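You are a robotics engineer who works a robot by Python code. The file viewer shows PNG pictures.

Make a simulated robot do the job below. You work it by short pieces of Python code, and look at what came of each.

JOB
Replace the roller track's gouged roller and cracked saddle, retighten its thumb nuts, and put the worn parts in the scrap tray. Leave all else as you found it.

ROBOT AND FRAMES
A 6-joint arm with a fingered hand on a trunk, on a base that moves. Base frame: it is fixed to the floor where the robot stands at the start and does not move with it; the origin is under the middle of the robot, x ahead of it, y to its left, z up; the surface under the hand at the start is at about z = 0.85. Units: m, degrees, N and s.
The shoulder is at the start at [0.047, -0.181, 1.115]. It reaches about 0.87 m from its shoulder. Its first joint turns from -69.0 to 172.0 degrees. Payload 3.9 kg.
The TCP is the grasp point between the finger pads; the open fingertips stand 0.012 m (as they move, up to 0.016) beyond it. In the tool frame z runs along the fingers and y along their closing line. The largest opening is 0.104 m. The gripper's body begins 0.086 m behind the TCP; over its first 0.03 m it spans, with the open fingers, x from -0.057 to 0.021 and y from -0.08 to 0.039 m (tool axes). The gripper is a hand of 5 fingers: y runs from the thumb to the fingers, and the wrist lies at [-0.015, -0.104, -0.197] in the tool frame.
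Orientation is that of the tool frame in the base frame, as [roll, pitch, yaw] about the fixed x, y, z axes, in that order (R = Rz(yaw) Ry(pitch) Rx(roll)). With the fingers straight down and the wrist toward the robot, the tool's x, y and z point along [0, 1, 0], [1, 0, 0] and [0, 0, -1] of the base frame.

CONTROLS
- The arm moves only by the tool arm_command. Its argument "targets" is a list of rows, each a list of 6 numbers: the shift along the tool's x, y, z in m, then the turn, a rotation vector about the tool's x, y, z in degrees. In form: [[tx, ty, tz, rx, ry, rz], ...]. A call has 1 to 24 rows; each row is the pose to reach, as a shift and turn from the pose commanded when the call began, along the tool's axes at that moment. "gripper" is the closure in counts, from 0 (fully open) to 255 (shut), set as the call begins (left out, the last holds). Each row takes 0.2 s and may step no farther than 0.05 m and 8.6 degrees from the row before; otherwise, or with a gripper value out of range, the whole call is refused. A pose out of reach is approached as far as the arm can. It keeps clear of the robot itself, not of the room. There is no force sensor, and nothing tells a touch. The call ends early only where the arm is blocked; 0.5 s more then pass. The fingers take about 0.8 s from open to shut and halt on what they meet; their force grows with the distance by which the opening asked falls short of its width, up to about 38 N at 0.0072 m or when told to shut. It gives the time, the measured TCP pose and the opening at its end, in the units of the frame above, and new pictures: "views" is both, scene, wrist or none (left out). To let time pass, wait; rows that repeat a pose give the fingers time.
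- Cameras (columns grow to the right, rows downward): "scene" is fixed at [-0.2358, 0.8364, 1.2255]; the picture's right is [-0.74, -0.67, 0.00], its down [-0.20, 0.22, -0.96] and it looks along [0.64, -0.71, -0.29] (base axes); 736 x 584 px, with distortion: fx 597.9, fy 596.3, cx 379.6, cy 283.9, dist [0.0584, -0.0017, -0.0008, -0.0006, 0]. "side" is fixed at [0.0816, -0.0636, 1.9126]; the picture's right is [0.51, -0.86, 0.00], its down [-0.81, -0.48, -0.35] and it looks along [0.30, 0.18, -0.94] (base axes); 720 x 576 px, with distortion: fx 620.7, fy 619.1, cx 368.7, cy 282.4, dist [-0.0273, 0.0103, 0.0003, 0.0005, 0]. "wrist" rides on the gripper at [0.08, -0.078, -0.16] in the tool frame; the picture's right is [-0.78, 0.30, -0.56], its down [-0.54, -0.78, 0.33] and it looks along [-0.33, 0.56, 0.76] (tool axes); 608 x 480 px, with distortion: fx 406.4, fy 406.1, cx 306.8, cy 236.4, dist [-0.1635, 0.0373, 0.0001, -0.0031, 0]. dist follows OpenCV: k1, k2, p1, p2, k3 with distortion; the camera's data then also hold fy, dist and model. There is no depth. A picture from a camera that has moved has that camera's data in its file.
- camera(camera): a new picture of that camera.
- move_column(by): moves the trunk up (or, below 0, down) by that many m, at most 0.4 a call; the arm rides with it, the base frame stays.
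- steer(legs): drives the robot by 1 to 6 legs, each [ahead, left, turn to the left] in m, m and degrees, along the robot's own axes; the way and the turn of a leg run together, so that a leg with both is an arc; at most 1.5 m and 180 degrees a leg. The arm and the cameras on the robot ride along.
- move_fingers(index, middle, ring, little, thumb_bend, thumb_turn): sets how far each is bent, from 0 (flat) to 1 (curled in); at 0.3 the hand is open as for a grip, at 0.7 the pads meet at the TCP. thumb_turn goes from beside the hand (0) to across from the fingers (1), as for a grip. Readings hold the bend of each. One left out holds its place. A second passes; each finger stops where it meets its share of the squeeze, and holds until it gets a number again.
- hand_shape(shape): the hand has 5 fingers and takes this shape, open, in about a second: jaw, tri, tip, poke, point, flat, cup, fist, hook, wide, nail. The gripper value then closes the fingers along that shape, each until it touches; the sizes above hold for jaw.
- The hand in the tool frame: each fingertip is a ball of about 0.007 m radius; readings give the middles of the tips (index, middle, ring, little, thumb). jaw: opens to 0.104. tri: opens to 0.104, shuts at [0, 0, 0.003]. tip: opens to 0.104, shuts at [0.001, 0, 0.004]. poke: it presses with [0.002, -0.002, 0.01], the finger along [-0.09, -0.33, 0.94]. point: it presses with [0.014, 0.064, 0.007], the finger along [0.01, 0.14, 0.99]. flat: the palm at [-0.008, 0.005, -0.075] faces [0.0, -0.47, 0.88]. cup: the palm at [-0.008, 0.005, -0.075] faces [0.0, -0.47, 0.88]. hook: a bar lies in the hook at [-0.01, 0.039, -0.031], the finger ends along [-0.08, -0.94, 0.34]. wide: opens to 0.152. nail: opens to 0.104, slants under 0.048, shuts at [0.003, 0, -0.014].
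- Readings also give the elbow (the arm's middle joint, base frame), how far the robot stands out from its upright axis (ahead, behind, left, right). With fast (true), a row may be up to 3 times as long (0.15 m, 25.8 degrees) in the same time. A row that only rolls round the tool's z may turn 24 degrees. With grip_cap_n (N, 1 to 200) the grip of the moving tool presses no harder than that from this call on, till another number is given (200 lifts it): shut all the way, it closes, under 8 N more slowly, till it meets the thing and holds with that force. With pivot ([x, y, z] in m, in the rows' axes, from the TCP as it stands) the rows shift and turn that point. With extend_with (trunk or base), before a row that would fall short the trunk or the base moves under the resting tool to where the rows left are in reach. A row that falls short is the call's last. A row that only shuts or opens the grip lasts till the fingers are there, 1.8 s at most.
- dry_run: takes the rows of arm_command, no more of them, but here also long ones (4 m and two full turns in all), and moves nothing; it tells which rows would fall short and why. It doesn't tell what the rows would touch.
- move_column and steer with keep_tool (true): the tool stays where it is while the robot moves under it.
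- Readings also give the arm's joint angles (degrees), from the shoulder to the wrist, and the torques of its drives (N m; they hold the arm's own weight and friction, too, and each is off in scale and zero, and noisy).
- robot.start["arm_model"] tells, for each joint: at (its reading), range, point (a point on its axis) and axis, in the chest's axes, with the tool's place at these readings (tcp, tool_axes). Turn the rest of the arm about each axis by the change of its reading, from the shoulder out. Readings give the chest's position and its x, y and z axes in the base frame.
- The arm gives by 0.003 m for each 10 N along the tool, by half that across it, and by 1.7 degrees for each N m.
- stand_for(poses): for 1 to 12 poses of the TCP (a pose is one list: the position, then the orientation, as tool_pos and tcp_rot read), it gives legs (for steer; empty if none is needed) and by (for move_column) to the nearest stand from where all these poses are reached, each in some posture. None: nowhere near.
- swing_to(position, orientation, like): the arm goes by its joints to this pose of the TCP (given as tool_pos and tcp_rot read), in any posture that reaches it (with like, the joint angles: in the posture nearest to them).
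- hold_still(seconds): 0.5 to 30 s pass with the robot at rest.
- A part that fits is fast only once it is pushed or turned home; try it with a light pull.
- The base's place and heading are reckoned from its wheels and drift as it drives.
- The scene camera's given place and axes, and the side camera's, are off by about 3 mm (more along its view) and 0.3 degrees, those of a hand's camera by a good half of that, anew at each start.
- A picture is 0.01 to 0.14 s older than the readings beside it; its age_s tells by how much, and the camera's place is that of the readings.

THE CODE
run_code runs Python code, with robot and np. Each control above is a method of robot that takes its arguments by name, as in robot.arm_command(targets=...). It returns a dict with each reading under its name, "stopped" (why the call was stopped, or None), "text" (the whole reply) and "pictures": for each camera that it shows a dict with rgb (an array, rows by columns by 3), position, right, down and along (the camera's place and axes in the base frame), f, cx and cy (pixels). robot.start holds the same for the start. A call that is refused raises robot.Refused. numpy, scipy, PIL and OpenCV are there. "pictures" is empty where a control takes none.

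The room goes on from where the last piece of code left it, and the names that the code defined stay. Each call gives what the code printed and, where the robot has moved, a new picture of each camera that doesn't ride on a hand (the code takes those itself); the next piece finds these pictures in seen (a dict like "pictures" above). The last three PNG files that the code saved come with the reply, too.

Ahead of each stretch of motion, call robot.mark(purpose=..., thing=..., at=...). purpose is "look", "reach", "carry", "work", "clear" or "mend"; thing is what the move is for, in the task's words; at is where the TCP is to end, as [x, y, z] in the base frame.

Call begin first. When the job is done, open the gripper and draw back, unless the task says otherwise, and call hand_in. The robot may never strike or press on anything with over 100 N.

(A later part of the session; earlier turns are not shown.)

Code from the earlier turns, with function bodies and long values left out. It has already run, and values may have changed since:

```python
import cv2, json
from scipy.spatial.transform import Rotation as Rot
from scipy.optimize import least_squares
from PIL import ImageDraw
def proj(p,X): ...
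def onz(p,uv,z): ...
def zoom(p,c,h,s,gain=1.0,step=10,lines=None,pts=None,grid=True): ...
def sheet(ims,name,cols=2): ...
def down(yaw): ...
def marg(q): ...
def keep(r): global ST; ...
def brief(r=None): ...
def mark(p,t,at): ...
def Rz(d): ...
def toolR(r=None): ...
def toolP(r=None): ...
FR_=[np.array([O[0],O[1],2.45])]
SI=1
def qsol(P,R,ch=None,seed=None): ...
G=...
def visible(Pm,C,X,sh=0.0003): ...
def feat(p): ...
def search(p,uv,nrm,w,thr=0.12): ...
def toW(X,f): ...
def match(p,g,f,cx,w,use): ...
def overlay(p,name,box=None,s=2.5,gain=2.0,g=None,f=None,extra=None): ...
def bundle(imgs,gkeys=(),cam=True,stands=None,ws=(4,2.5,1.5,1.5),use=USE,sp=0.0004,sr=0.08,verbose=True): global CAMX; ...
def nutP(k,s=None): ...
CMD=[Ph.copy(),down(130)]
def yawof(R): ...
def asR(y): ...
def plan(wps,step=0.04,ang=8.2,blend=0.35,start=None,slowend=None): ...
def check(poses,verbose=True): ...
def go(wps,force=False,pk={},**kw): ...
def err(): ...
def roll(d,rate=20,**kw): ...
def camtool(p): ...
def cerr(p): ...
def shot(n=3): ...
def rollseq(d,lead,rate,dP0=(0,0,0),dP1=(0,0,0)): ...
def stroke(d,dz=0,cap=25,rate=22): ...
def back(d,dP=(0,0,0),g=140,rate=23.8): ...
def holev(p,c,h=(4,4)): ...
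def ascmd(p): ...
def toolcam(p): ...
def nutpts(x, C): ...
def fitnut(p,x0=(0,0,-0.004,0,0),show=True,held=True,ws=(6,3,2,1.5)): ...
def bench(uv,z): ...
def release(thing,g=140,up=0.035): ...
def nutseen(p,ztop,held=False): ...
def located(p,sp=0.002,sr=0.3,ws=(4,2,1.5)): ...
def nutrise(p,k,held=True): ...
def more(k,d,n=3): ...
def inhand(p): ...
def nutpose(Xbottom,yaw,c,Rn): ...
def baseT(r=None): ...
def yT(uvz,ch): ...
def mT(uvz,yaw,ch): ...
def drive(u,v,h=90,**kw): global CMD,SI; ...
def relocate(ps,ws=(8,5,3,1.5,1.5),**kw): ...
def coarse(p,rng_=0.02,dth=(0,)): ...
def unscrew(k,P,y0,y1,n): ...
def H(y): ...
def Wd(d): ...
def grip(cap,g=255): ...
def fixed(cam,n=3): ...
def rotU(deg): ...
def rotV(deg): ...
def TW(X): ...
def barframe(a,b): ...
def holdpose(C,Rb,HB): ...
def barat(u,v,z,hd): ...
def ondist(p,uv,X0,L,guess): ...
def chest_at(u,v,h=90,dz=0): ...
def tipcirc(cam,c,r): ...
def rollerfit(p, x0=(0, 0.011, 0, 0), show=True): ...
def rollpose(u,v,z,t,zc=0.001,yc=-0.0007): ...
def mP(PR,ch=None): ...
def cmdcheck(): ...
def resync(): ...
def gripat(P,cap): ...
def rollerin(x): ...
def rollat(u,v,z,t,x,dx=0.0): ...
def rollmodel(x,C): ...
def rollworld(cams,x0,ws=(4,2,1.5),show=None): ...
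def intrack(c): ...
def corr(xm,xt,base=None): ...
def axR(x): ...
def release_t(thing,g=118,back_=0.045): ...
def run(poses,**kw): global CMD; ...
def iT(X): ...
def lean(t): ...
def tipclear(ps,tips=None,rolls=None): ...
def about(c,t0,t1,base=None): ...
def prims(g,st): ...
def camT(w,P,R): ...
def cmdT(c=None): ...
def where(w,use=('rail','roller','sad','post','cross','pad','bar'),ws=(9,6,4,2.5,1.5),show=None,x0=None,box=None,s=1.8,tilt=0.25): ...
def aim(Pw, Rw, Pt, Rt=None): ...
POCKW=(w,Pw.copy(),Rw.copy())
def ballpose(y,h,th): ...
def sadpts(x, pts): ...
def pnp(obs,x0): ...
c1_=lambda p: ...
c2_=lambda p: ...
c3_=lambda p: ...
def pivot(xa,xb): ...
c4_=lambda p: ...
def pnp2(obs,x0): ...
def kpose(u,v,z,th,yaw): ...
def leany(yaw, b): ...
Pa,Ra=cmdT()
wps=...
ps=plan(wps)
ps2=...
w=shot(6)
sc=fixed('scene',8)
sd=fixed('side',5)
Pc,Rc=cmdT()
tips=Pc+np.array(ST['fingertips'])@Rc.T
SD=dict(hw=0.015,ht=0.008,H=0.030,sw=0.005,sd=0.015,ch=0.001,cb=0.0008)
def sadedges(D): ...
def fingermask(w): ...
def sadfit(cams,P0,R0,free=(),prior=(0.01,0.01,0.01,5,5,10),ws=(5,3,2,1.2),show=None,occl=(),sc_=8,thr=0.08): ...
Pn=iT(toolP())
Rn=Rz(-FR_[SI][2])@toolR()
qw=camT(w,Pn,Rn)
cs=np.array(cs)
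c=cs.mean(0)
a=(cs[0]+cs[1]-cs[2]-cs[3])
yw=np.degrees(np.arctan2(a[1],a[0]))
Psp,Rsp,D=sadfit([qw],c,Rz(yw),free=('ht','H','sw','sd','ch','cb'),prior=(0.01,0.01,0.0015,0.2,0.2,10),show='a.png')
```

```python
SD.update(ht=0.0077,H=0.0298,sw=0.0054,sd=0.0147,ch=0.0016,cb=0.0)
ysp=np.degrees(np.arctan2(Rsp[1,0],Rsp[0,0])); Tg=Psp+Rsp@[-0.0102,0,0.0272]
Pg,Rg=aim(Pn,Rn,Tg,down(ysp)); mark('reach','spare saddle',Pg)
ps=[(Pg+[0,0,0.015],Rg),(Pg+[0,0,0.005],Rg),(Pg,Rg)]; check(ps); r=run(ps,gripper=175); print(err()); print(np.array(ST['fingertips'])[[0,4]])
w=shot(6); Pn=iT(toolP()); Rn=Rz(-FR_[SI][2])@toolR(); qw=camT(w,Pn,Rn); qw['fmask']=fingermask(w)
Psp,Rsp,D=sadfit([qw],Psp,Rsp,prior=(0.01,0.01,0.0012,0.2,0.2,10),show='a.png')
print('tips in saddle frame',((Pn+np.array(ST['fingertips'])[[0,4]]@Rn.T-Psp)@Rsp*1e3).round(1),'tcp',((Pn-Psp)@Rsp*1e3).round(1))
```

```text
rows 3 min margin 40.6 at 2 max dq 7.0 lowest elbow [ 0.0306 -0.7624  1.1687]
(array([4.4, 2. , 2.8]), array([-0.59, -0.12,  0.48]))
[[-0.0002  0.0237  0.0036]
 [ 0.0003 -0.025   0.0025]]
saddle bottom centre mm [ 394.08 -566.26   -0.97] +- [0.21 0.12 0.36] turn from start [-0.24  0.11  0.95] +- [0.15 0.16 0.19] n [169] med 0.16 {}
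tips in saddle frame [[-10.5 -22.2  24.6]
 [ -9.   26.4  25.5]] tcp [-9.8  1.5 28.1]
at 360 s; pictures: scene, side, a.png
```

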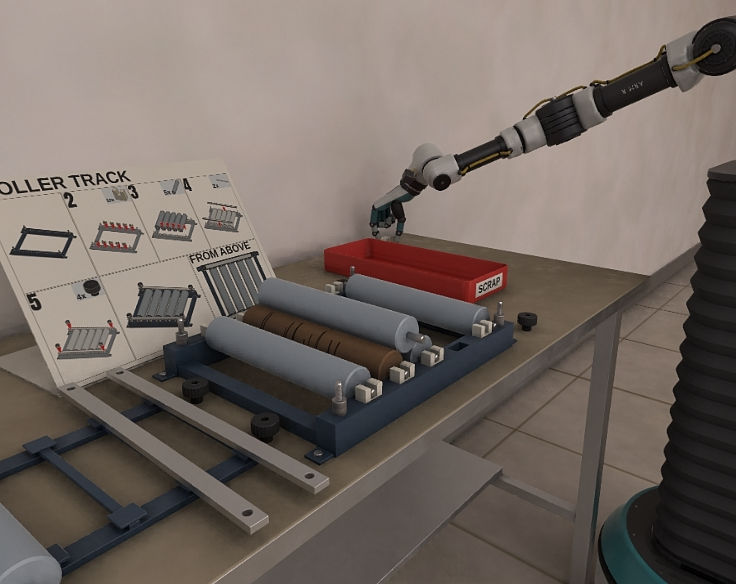

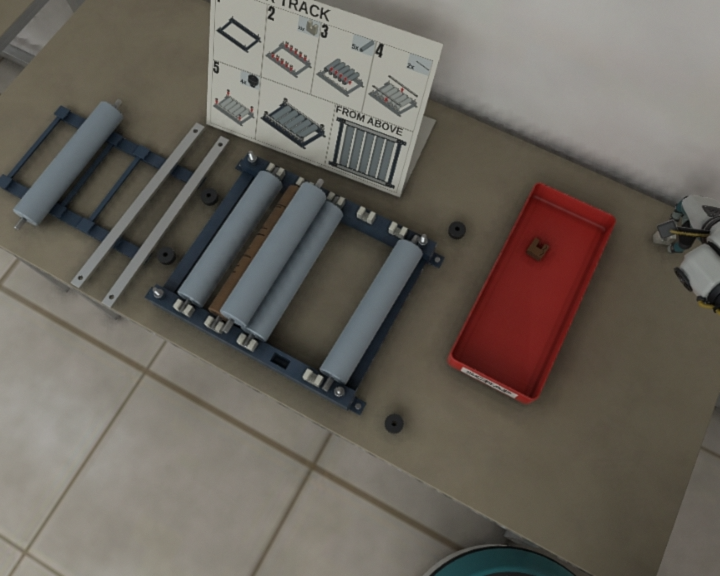

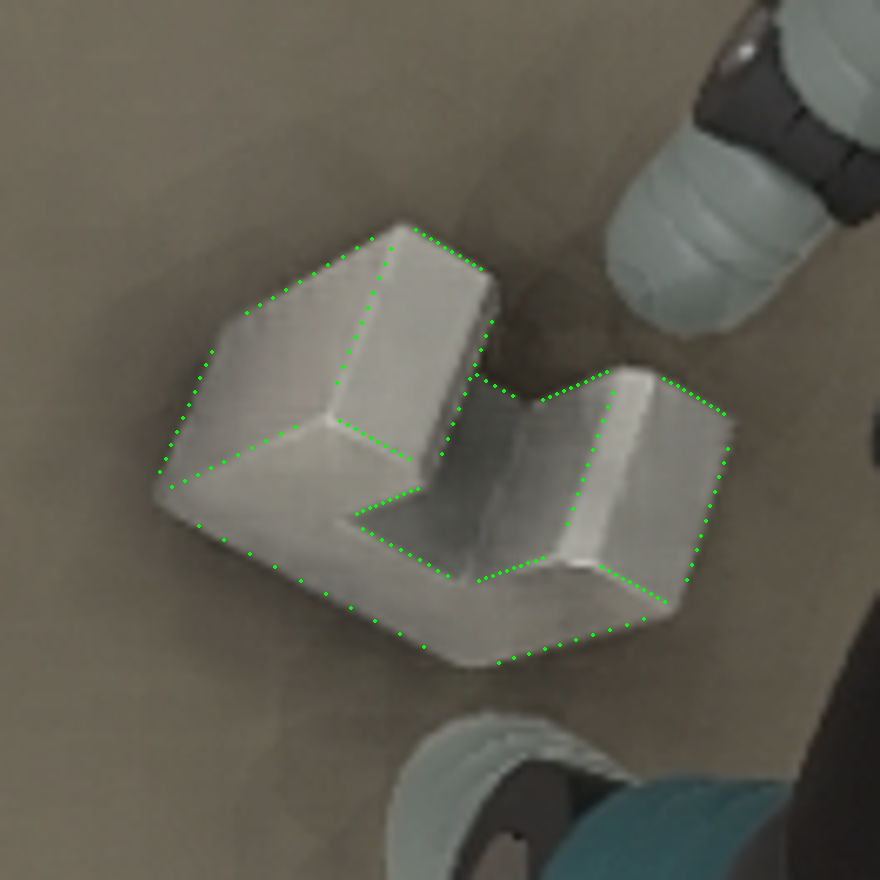

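```python
ysp=np.degrees(np.arctan2(Rsp[1,0],Rsp[0,0])); Pg,Rg=aim(Pn,Rn,Psp+Rsp@[-0.0102,-0.0005,0.0270],down(ysp))
r=run([(Pg+[0,0,e],Rg) for e in (0,0.0001,0.0002,0.0001,0)],gripper=255,grip_cap_n=10); print(err(),ST['bend'],ST['grip_width']); print(np.array(ST['fingertips'])[[0,4]])
w=shot(6); Pn=iT(toolP()); Rn=Rz(-FR_[SI][2])@toolR(); qw=camT(w,Pn,Rn); qw['fmask']=fingermask(w)
Psp,Rsp,D=sadfit([qw],Psp,Rsp,prior=(0.01,0.01,0.0012,3,3,10),show='a.png')
print('tips in saddle frame',((Pn+np.array(ST['fingertips'])[[0,4]]@Rn.T-Psp)@Rsp*1e3).round(1),'tcp',((Pn-Psp)@Rsp*1e3).round(1))
```

```text
(array([4.5, 3.6, 3.7]), array([-0.15, -0.17,  0.41])) [0.66, 0.96, 0.98, 0.99, 0.65, 1.0] 0.0108
[[ 0.0012  0.0105  0.0044]
 [ 0.0006 -0.0144  0.003 ]]
saddle bottom centre mm [ 393.39 -565.64    0.12] +- [0.21 0.12 0.4 ] turn from start [-0.64  0.6   2.55] +- [0.24 0.26 0.22] n [135] med 0.15 {}
tips in saddle frame [[ -9.  -11.4  22.6]
 [ -8.5  13.5  23.5]] tcp [-9.8 -0.8 26.8]
at 361 s; pictures: scene, side, a.png
```

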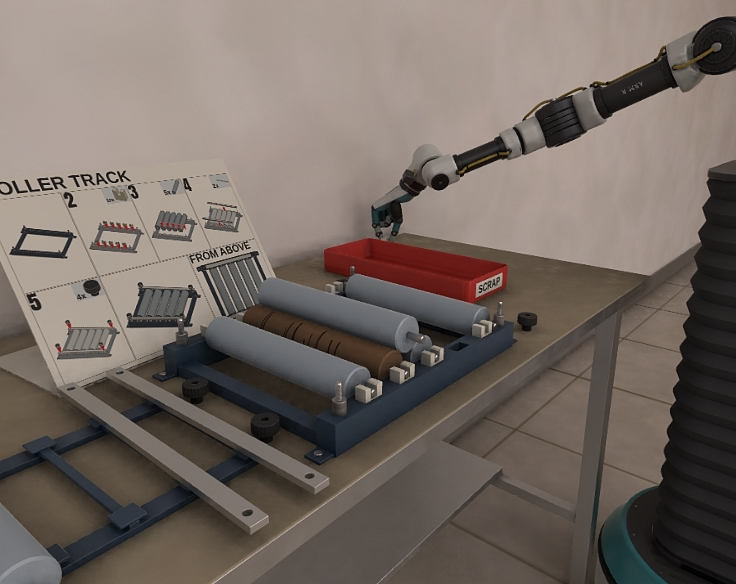

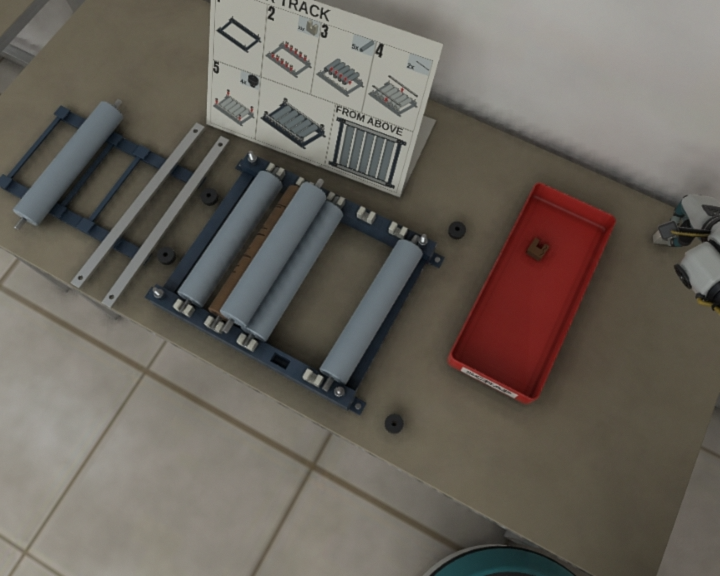

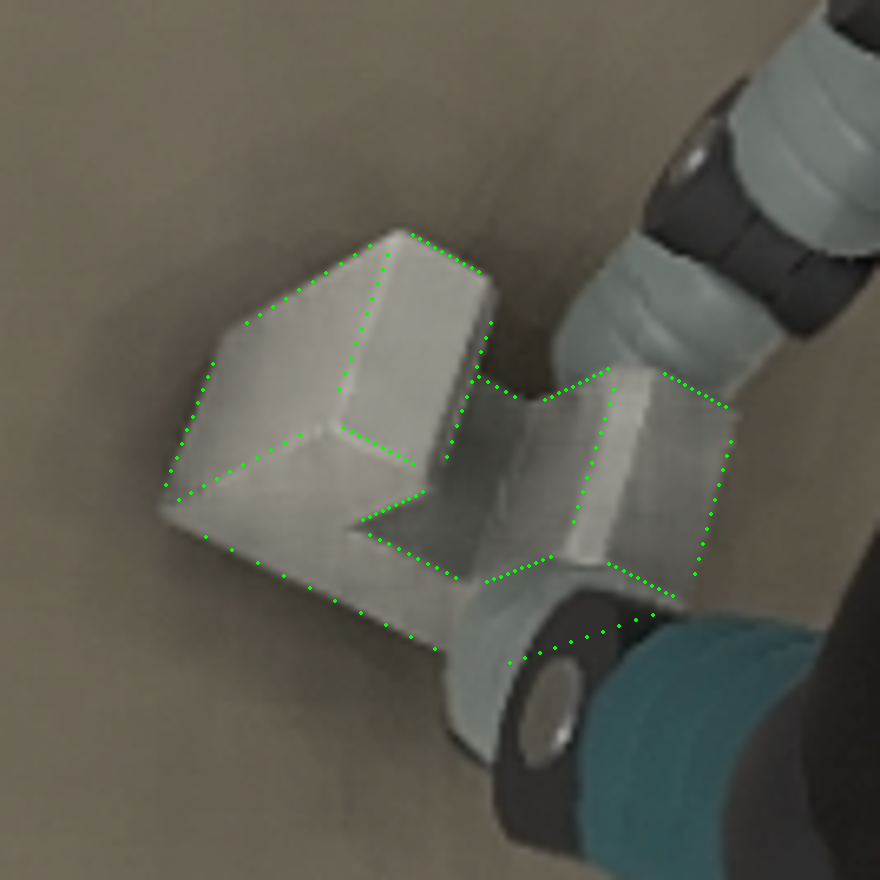

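```python
SIN=((Psp-Pn)@Rn,Rn.T@Rsp)  # saddle in the tool frame
for vr in (-0.577,-0.60,-0.62,-0.64):
    ch=chest_at(-0.46,vr,90,0); out=[]
    L=[(TW([-0.152,-0.074,0.12]),down(H(90))),(TW([-0.152,-0.074,0.06]),down(H(90))),(TW([-0.152,-0.064,0.053]),down(H(180))),(TW([-0.152,-0.064,0.10]),down(H(180))),(TW([0,0.032,0.087]),lean(0)),(TW([0,0.032,0.13]),lean(0)),(TW([0,-0.159,0.045]),lean(22)),(TW([0,-0.172,0.08]),lean(22)),(TW([0,-0.14,0.09]),lean(22))]
    for P,R in L:
        q=qsol(P,R,ch)[0]; out.append(None if np.isnan(q).any() else (int(marg(q)),int(q[3]),int(q[5])))
    print(vr,out)
```

```text
-0.577 [(7, 79, -107), (14, 73, -100), (37, 98, -75), (31, 103, -83), (49, 57, -65), (43, 63, -71), (39, 101, -14), None, (39, 104, -16)]
-0.6 [(9, 72, -105), (16, 66, -98), (35, 93, -74), (32, 98, -82), (44, 46, -61), (46, 52, -68), (43, 100, -19), (37, 103, -14), (39, 104, -23)]
-0.62 [(11, 66, -103), (18, 59, -96), (34, 87, -73), (34, 93, -80), (28, 30, -55), (39, 41, -64), (45, 98, -23), (40, 103, -20), (42, 101, -28)]
-0.64 [(13, 59, -101), (19, 52, -93), (34, 82, -71), (34, 87, -78), None, None, (48, 95, -27), (41, 102, -25), (44, 99, -32)]
at 361 s; pictures: none, as the robot has not moved
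```

```python
dv=-0.60-baseT()[1]; Pc,Rc=cmdT(); print(dv)
mark('carry','spare saddle',TW([-0.152,-0.074,0.06]))
wps=[(TW(Pc+[0,0,0.03]),CMD[1],0.015),(TW([0.37,-0.55,0.088]),H(104),0.03),(TW([0.29,-0.45,0.102]),H(102)),(TW([0.12,-0.34,0.11]),H(98)),(TW([-0.152,-0.075-dv,0.115]),H(91))]
ps=plan(wps); m=check(ps); print(np.c_[iT(np.array([p for p,_ in ps])).round(3)*1e3].T)
if m>4:
    r=run(ps); print(err())
    w=shot(4); Pn=iT(toolP()); Rn=Rz(-FR_[SI][2])@toolR(); qw=camT(w,Pn,Rn); qw['fmask']=fingermask(w)
    Psp,Rsp,D=sadfit([qw],Pn+Rn@SIN[0],Rn@SIN[1],prior=(0.003,0.003,0.002,5,5,5),show='a.png')
```

```text
0.188519993613399
rows 21 min margin -99.0 at 4 max dq 20.0 lowest elbow [ 0.0323 -0.7637  1.1722]
[[ 393.  393.  389.  376.  357.  334.  309.  282.  251.  218.  186.  152.  119.   83.   45.    8.  -29.  -67. -104. -139. -152.]
 [-577. -577. -572. -557. -534. -505. -473. -447. -425. -403. -382. -361. -342. -330. -319. -309. -298. -287. -277. -267. -264.]
 [  28.   42.   58.   78.   90.   94.   99.  102.  104.  105.  107.  108.  110.  111.  111.  112.  113.  113.  114.  115.  115.]]
at 361 s; pictures: none, as the robot has not moved
```

```python
for X in ([0.393,-0.577,0.06],[0.385,-0.55,0.075],[0.385,-0.53,0.09],[0.38,-0.50,0.095],[0.36,-0.47,0.10],[0.33,-0.44,0.10],[0.29,-0.42,0.10],[0.12,-0.34,0.11],[-0.05,-0.29,0.115],[-0.152,-0.264,0.115]):
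    qs=[qsol(TW(X),down(H(y)))[0] for y in (90,100,110,120)]
    print(X,[None if np.isnan(q).any() else (int(marg(q)),int(q[0]),int(q[3]),int(q[5])) for q in qs])
wps=[(TW(Pc+[0,0,0.028]),CMD[1],0.015),(TW([0.387,-0.545,0.078]),H(110),0.03),(TW([0.378,-0.495,0.096]),H(110),0.035),(TW([0.30,-0.42,0.102]),H(106)),(TW([0.12,-0.34,0.11]),H(98)),(TW([-0.152,-0.075-dv,0.115]),H(91))]
ps=plan(wps); m=check(ps)
```

```text
[0.393, -0.577, 0.06] [(47, -7, 49, -49), (49, -16, 51, -41), (43, -22, 52, -33), (43, -22, 50, -28)]
[0.385, -0.55, 0.075] [(48, -2, 50, -54), (51, -11, 53, -46), (47, -18, 54, -37), (45, -20, 53, -31)]
[0.385, -0.53, 0.09] [(45, 7, 47, -58), (49, -2, 51, -50), (51, -9, 53, -43), (50, -12, 52, -37)]
[0.38, -0.5, 0.095] [(38, 21, 40, -60), (43, 12, 45, -55), (46, 6, 48, -49), (46, 3, 48, -44)]
[0.36, -0.47, 0.1] [(41, 24, 43, -63), (46, 16, 48, -59), (49, 10, 51, -53), (50, 6, 52, -48)]
[0.33, -0.44, 0.1] [(46, 24, 48, -68), (50, 17, 53, -64), (55, 11, 57, -58), (56, 7, 58, -52)]
[0.29, -0.42, 0.1] [(39, 20, 58, -75), (45, 13, 63, -69), (51, 7, 67, -63), (58, 1, 68, -56)]
[0.12, -0.34, 0.11] [(18, 24, 77, -96), (22, 20, 82, -92), (27, 16, 86, -87), (33, 12, 89, -81)]
[-0.05, -0.29, 0.115] [(10, 31, 79, -104), (13, 28, 84, -101), (17, 25, 89, -97), (20, 22, 93, -94)]
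[-0.152, -0.264, 0.115] [(9, 34, 73, -105), (14, 31, 78, -100), (17, 29, 83, -97), (19, 26, 88, -93)]
rows 21 min margin 10.3 at 20 max dq 12.0 lowest elbow [-0.1923 -0.5999  1.0433]
at 361 s; pictures: none, as the robot has not moved
```

```python
mark('carry','spare saddle',TW([-0.152,-0.074,0.06]))
r=run(ps); print(err(),ST['bend'])
if not r.get('short'):
    r=drive(-0.46,-0.60,89.8); resync(); print(np.array(ST['fingertips'])[[0,4]])
    w=shot(4); Pw,Rw=where(w,use=('rail','roller','post','sad'),ws=(14,9,6,4,2.5,1.5),show='b.png'); qw=camT(w,Pw,Rw); qw['fmask']=fingermask(w)
    Psp,Rsp,D=sadfit([qw],Pw+Rw@SIN[0],Rw@SIN[1],prior=(0.003,0.003,0.002,5,5,5),show='a.png')
```

```text
(array([ 0.3, -1.6, -2.4]), array([-0.3 , -0.02,  0.5 ])) [0.66, 1.0, 1.0, 1.0, 0.65, 1.0]
leg [0.188 0.009 0.002]
{} None base [-0.4554 -0.6024 89.8976] err (array([-2.6, -4.8, -1. ]), array([-0.47, -0.34,  0.4 ]))
true command - my record (mm) [-1.8 -4.4 -1. ]  reading - record [-2.6 -4.8 -1. ]
[[ 0.0012  0.0105  0.0044]
 [ 0.0006 -0.0144  0.003 ]]
tool in track mm [-163.7  -77.8  113.1] minus command [-7.1 -0.9 -1.9] rot-cmd [-0.78 -0.28  0.2 ] minus reading [-6.2 -0.5 -0.9] n 309 med 0.28
saddle bottom centre mm [-165.66  -68.65   85.99] +- [0.19 0.16 0.4 ] turn from start [-0.28  0.38 -0.78] +- [0.26 0.23 0.2 ] n [141] med 0.11 {}
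at 369 s; pictures: scene, side, b.png, a.png
```

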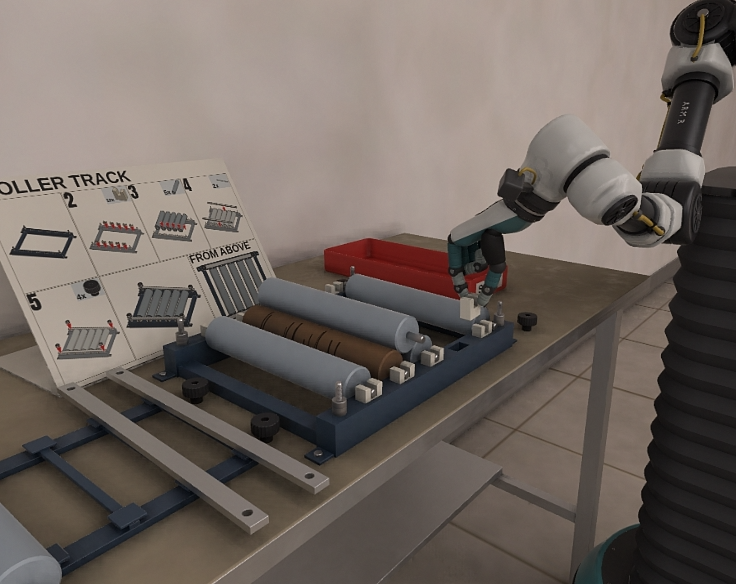

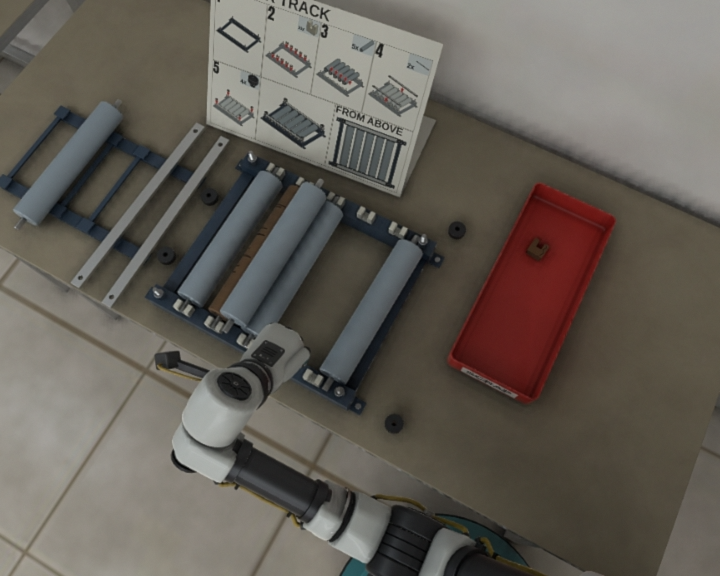

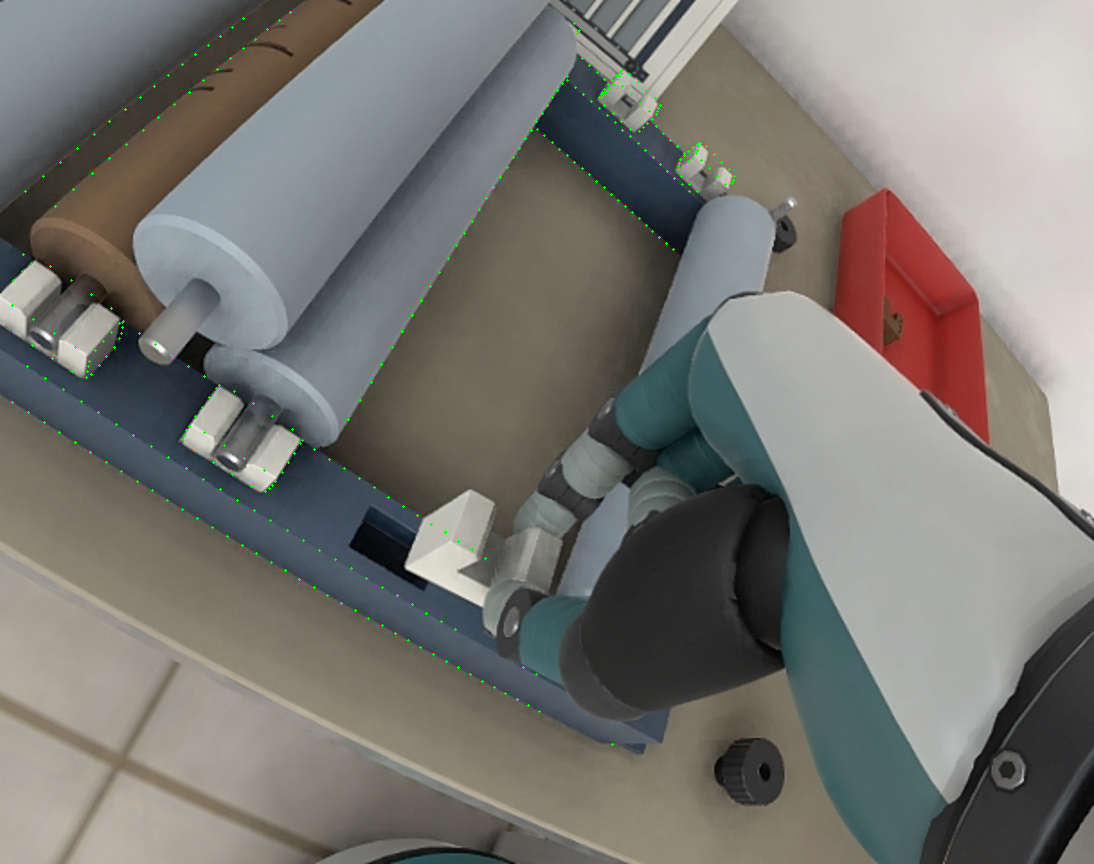

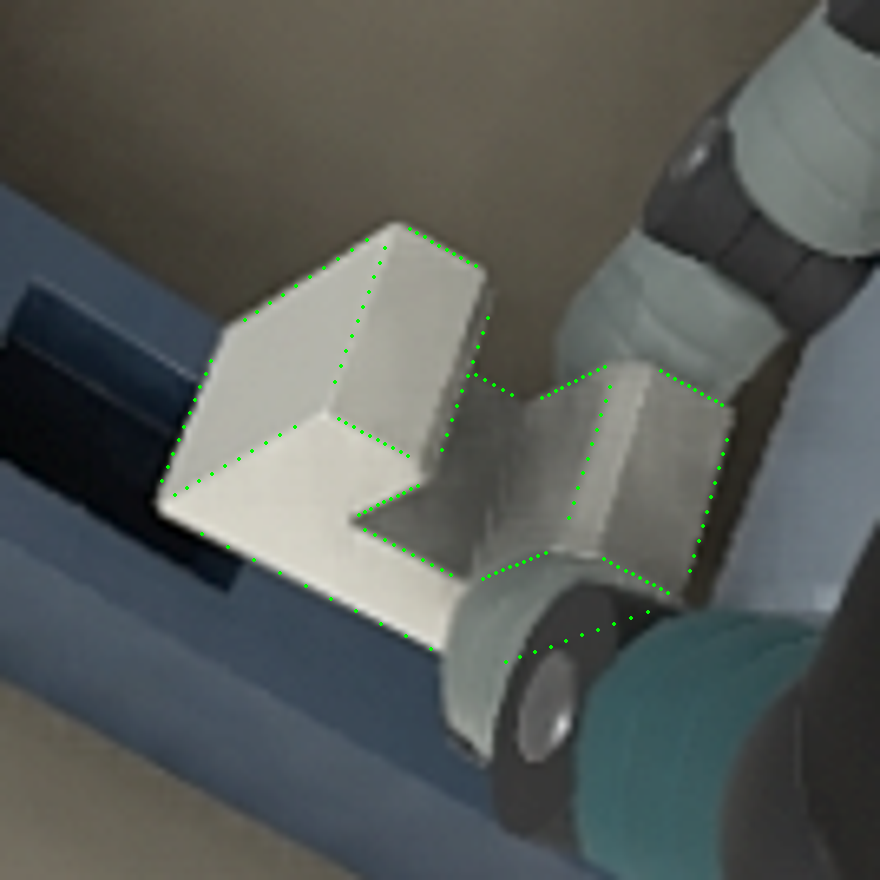

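```python
def reframe(Pw):
    d=Rz(FR_[SI][2])@(cmdT()[0]-Pw); FR_[SI]=FR_[SI]+[d[0],d[1],0]
reframe(Pw); print(cmdT()[0])
def pocketfit(cam,occl=(),x0=(-0.1519,-0.064,0.0082,0.0155),ws=(2,1.2)):
    x=np.array(x0); t=np.linspace(-0.85,0.85,20); o=np.ones(20)
    def pts(x): return np.c_[x[0]+x[2]*np.r_[o,-o,t,t],x[1]+x[3]*np.r_[t,t,o,-o],np.full(80,G['hr'])]
    T=np.vstack([np.tile([0,1,0],(40,1)),np.tile([1,0,0],(40,1))])
    for w_ in ws:
        X=pts(x); uv=proj(cam,X); k=np.ones(80,bool)
        for P,R in occl:
            B=[('box',np.array([0,0,0.015]),np.array([0.0158,0.0085,0.0158]),'s')]; k&=visible(B,(cam['position']-P)@R,(X-P)@R,0)
        tt=proj(cam,X+1e-4*T)-uv; tt/=np.linalg.norm(tt,axis=1,keepdims=True); nr=np.stack([-tt[:,1],tt[:,0]],1); off,ok=search(cam,uv,nr,w_,0.08); ok&=k; m=uv+off[:,None]*nr
        s=least_squares(lambda x:np.r_[((proj(cam,pts(x))-m)*nr).sum(1)[ok],(x[2:]-x0[2:])/0.0002,(x[:2]-x0[:2])/0.01],x,loss='cauchy',f_scale=0.4,x_scale=[1e-3]*4); x=s.x
    print('pocket',(x*1e3).round(2),'n per side',ok.reshape(4,20).sum(1)); return x
xp=pocketfit(camT(*POCKW),x0=(-0.1519,-0.0635,0.0082,0.0155)); xp=pocketfit(qw,[(Psp,Rsp)])
def movesad(Psp,Rsp,Pw,Rw,Pt,Rt=Rz(90)):
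    D=Rt@Rsp.T; return aim(Pw,Rw,Pt+D@(Pw-Psp),D@Rw)
Ph,Rh=movesad(Psp,Rsp,Pw,Rw,np.array([-0.1519,-0.0638,0.0445]))
print(Rot.from_matrix(Rh@CMD[1].T).as_rotvec(degrees=True))
mark('carry','spare saddle',Ph-[0,0,0.012])
r=go([(Ph+[0,0,0.016],Rh,0.02),(Ph,Rh,0.01)]); print(err())
def look_sad(Psp,Rsp,Pw0,Rw0,names=('a.png','b.png')):
    S=((Psp-Pw0)@Rw0,Rw0.T@Rsp)
    w=shot(6); Pw,Rw=where(w,use=('rail','roller','post','sad')); qw=camT(w,Pw,Rw); qw['fmask']=fingermask(w); sc=fixed('scene',8)
    oc=[('box',np.array([-G['un'],0,G['hr']/2]),np.array([G['wr'],G['lr'],G['hr']/2]),'r')]
    P1,R1,_=sadfit([qw],Pw+Rw@S[0],Rw@S[1],prior=(0.002,0.002,0.0015,5,5,5),occl=oc,ws=(3,2,1.2)); 
    P2,R2,_=sadfit([qw,sc],P1,R1,prior=(0.002,0.002,0.002,5,5,5),occl=oc,ws=(2,1.5,1.2),show=names[0])
    print('  tilt about u,v and yaw',Rot.from_matrix(R2@Rz(90).T).as_rotvec(degrees=True).round(2)); return w,qw,sc,Pw,Rw,P2,R2
w,qw,sc,Pw,Rw,Psp,Rsp=look_sad(Psp,Rsp,Pw,Rw); pocketfit(qw,[(Psp,Rsp)]); pocketfit(sc,[(Psp,Rsp)],ws=(1.2,1))
```

```text
[-0.1637 -0.0778  0.115 ]
pocket [-151.97  -63.17    8.28   15.47] n per side [10 20 20 17]
pocket [-152.02  -63.27    8.31   15.45] n per side [12 20 20  3]
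[ 2.3633 -1.3582 -3.1195]
rows 5 min margin 10.8 at 0 max dq 3.0 lowest elbow [-0.3031 -0.3889  1.0476]
(array([ 0.7, -0.2, -1.5]), array([-0.49, -0.24,  0.38]))
tool in track mm [-149.7  -74.4   71.2] minus command [ 1.5 -0.3 -1.9] rot-cmd [-1.03 -0.21  0.19] minus reading [ 0.8 -0.1 -0.5] n 272 med 0.27
saddle bottom centre mm [-150.57  -64.31   44.48] +- [0.18 0.15 0.37] turn from start [-0.21  0.18 -0.09] +- [0.22 0.22 0.21] n [142] med 0.11 {}
saddle bottom centre mm [-150.98  -64.01   45.42] +- [0.11 0.11 0.16] turn from start [-0.15 -0.12 -0.08] +- [0.22 0.21 0.21] n [142, 119] med 0.18 {}
  tilt about u,v and yaw [-0.59  0.09 -0.15]
pocket [-152.24  -63.17    8.2    15.46] n per side [ 0 20 20  3]
pocket [-152.11  -64.48    8.21   15.54] n per side [ 4 20 20  8]
at 371 s; pictures: scene, side, a.png
```

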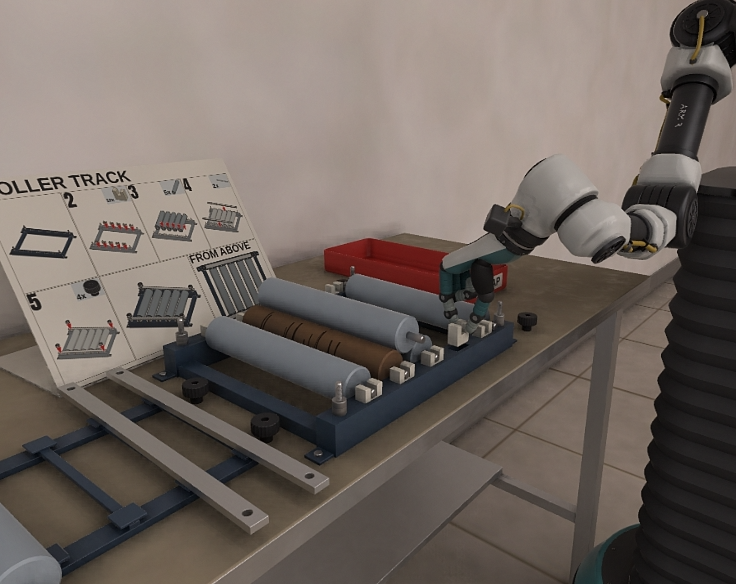

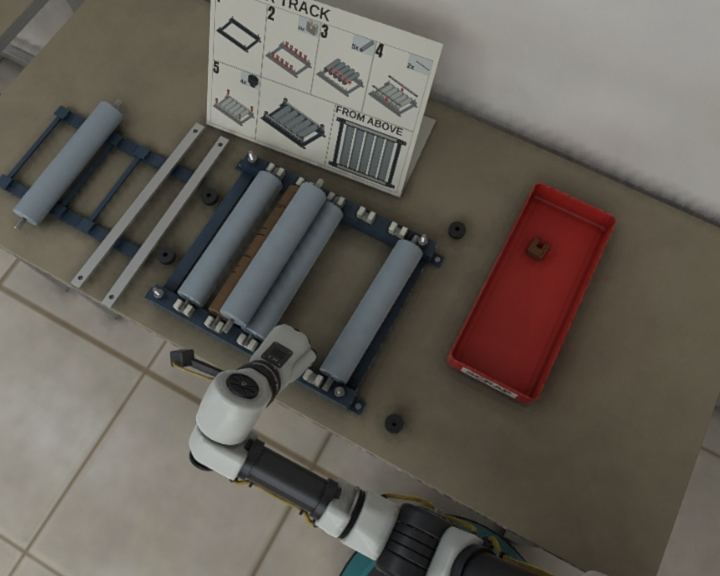

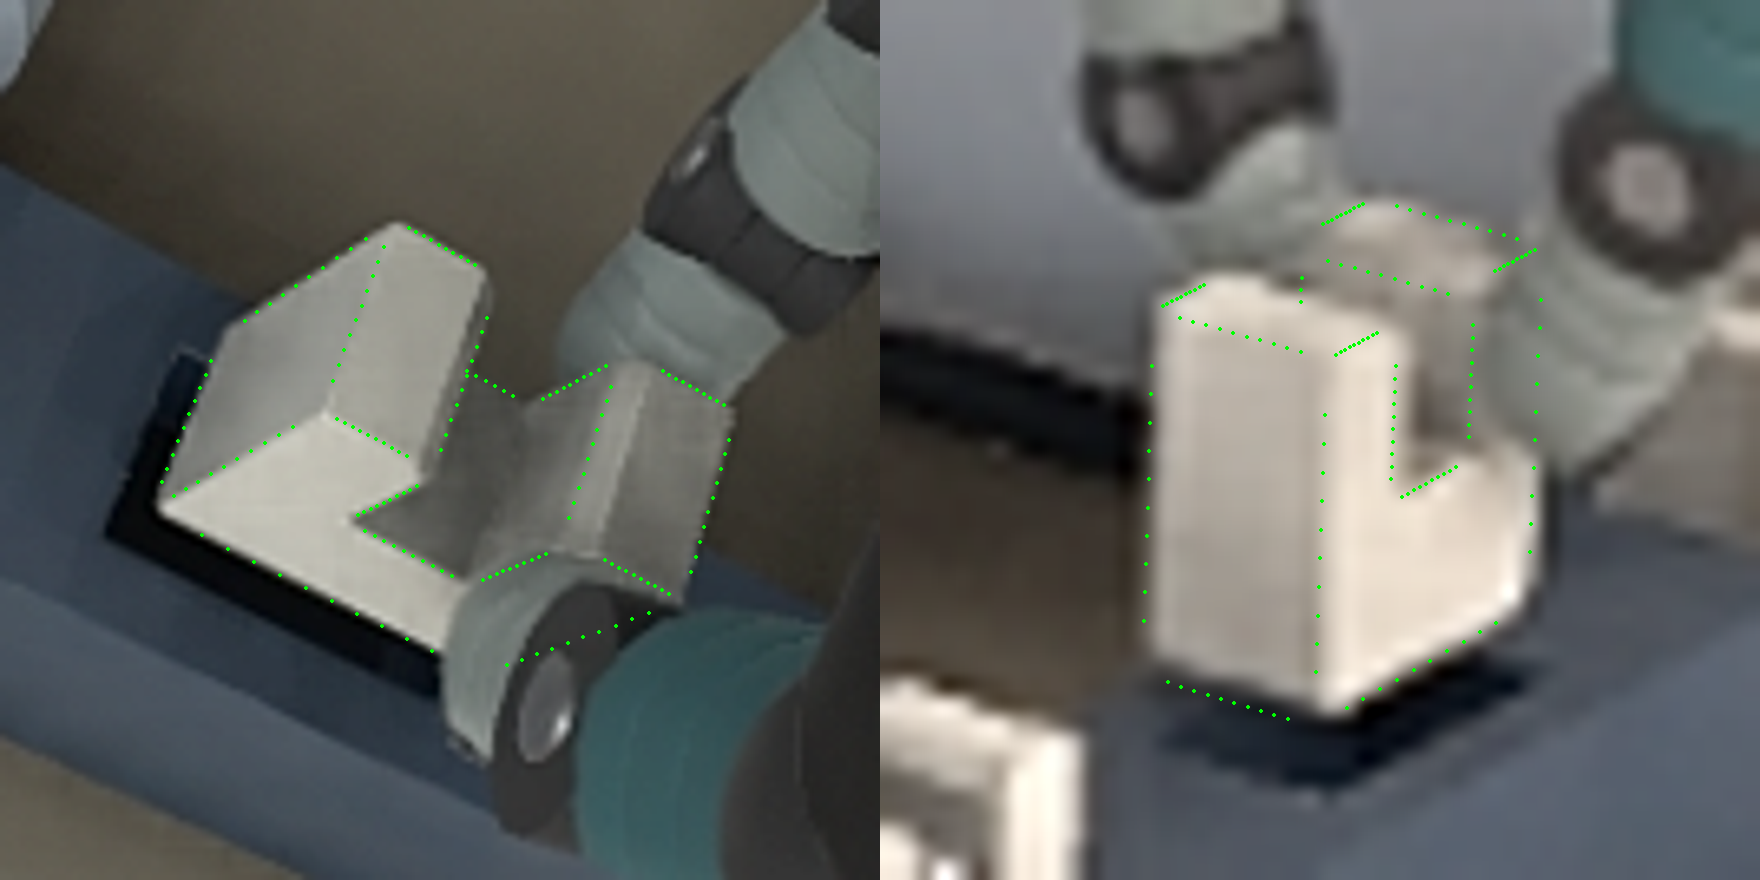

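```python
Pi,Ri=movesad(Psp,Rsp,Pw,Rw,np.array([-0.15205,-0.0634,0.040]),Rot.from_euler('x',-0.3,degrees=True).as_matrix()@Rz(90))
mark('work','spare saddle',Pi-[0,0,0.012])
r=run([(Pi+[0,0,z],Ri) for z in (0.004,0.002,0.0003,-0.0015,-0.0035)]); print(err())
w,qw,sc,Pw,Rw,Psp,Rsp=look_sad(Psp,Rsp,Pw,Rw)
```

```text
(array([ 1.6, -0.5, -0.8]), array([-0.78, -0.17,  0.23]))
tool in track mm [-151.3  -73.6   62.6] minus command [ 0.9 -0.  -1.6] rot-cmd [-1.28 -0.11  0.05] minus reading [-0.6  0.6 -0.8] n 258 med 0.34
saddle bottom centre mm [-152.08  -63.1    36.25] +- [0.28 0.24 0.41] turn from start [ 0.71 -0.17 -0.2 ] +- [0.32 0.37 0.25] n [123] med 0.12 {}
saddle bottom centre mm [-152.64  -62.72   36.88] +- [0.19 0.15 0.15] turn from start [0.22 0.48 0.13] +- [0.28 0.36 0.23] n [123, 120] med 0.15 {}
  tilt about u,v and yaw [ 0.38  0.42 -0.2 ]
at 372 s; pictures: scene, side, a.png
```

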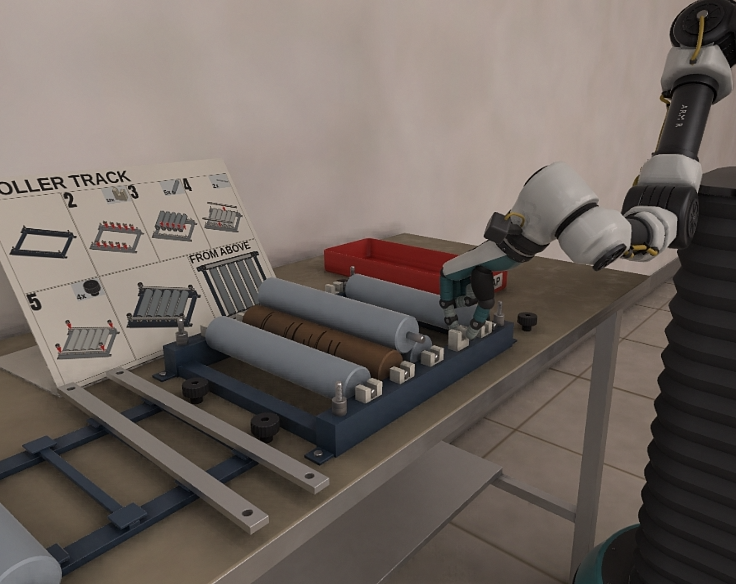

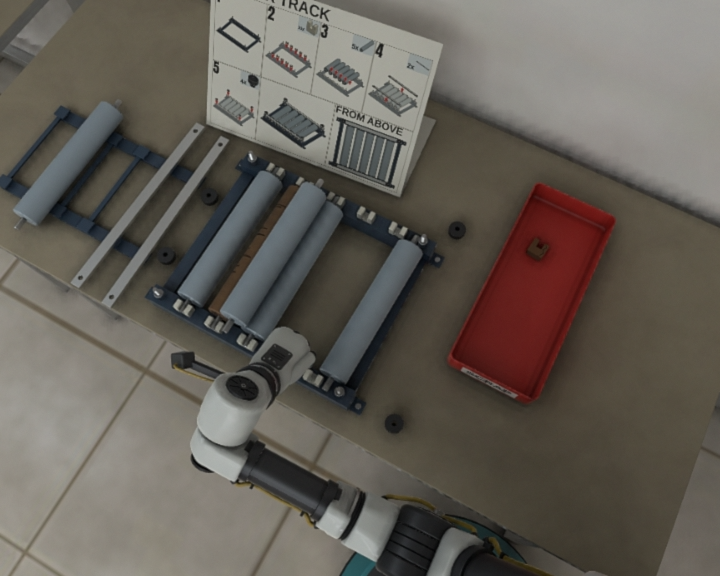

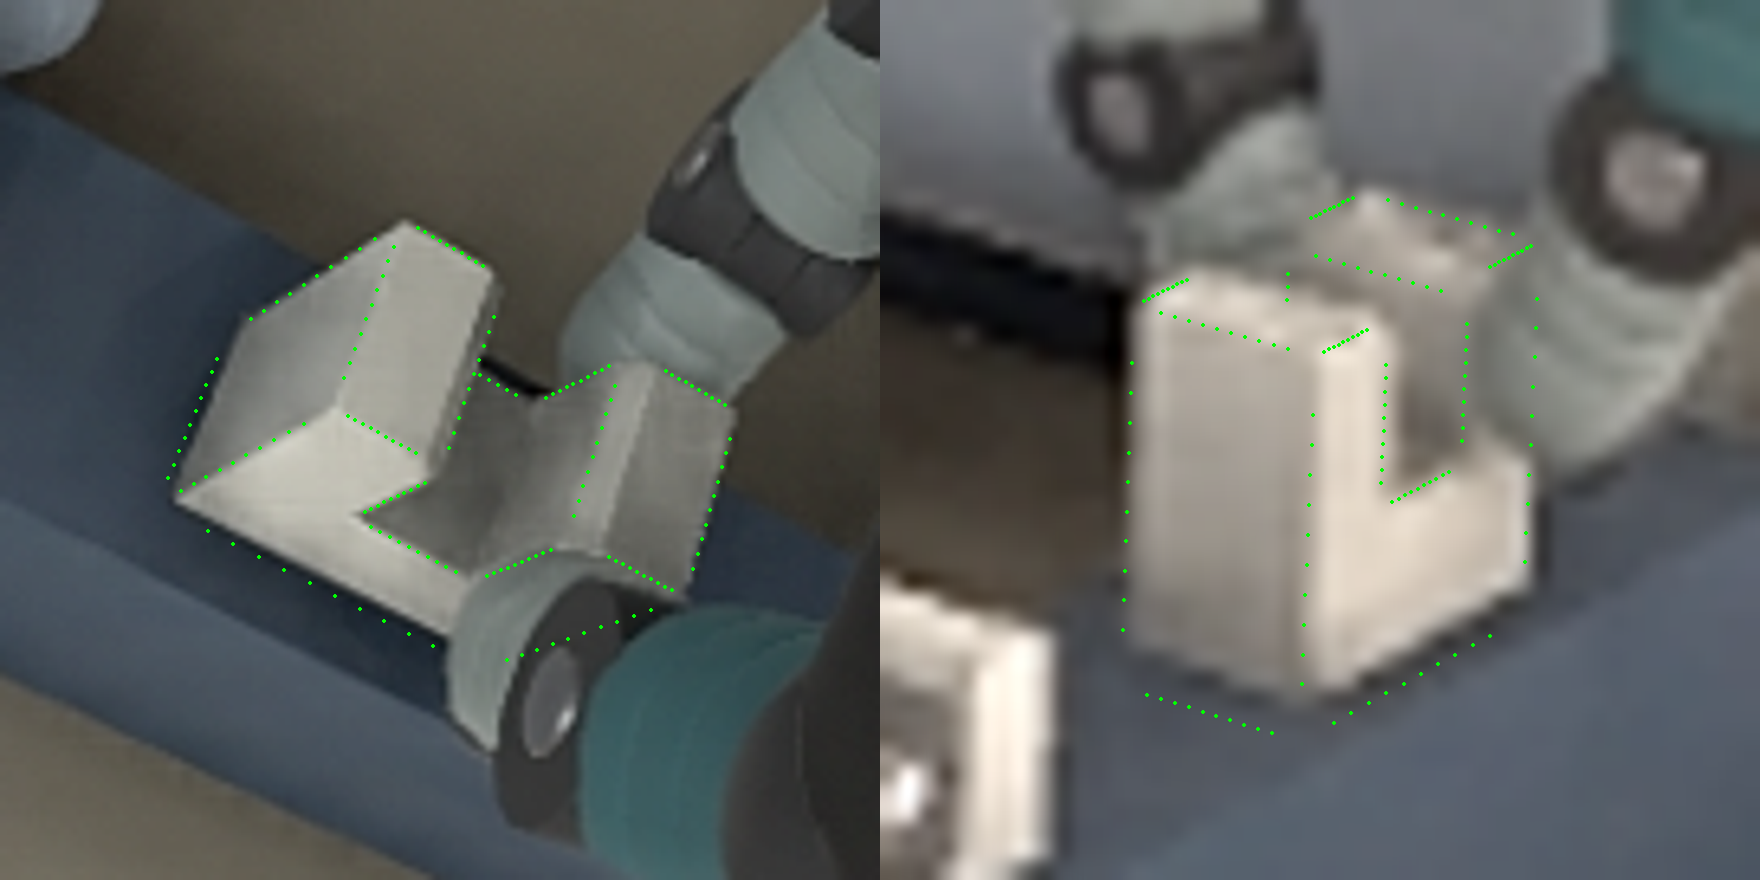

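```python
P1=CMD[0].copy(); mark('work','spare saddle',P1-[0,0,0.010])
r=run([(P1-[0,0,z],CMD[1]) for z in (0.0005,0.0025,0.005,0.007)],gripper=255,grip_cap_n=18); print(err(),ST['joint torques']); print(np.array(ST['fingertips'])[[0,4]])
w,qw,sc,Pw,Rw,Psp,Rsp=look_sad(Psp,Rsp,Pw,Rw)
```

```text
(array([ 1.1,  0.8, -1.8]), array([-0.78, -0.27,  0.33])) [11.23, -0.78, -0.71, 6.29, -0.92, 0.18, 0.16]
[[ 0.0012  0.0105  0.0044]
 [ 0.0005 -0.0133  0.0036]]
tool in track mm [-151.5  -74.2   55.2] minus command [ 0.8 -0.6 -1.9] rot-cmd [-1.23 -0.23  0.02] minus reading [-0.4 -1.3 -0.2] n 240 med 0.31
saddle bottom centre mm [-151.39  -63.81   28.52] +- [0.29 0.3  0.45] turn from start [-0.97 -0.75 -1.26] +- [0.4  0.37 0.28] n [115] med 0.12 {}
saddle bottom centre mm [-152.43  -62.61   30.29] +- [0.21 0.2  0.17] turn from start [0.9  0.15 0.19] +- [0.35 0.42 0.27] n [115, 109] med 0.22 {}
  tilt about u,v and yaw [ 0.36 -0.3  -1.3 ]
at 373 s; pictures: scene, side, a.png
```

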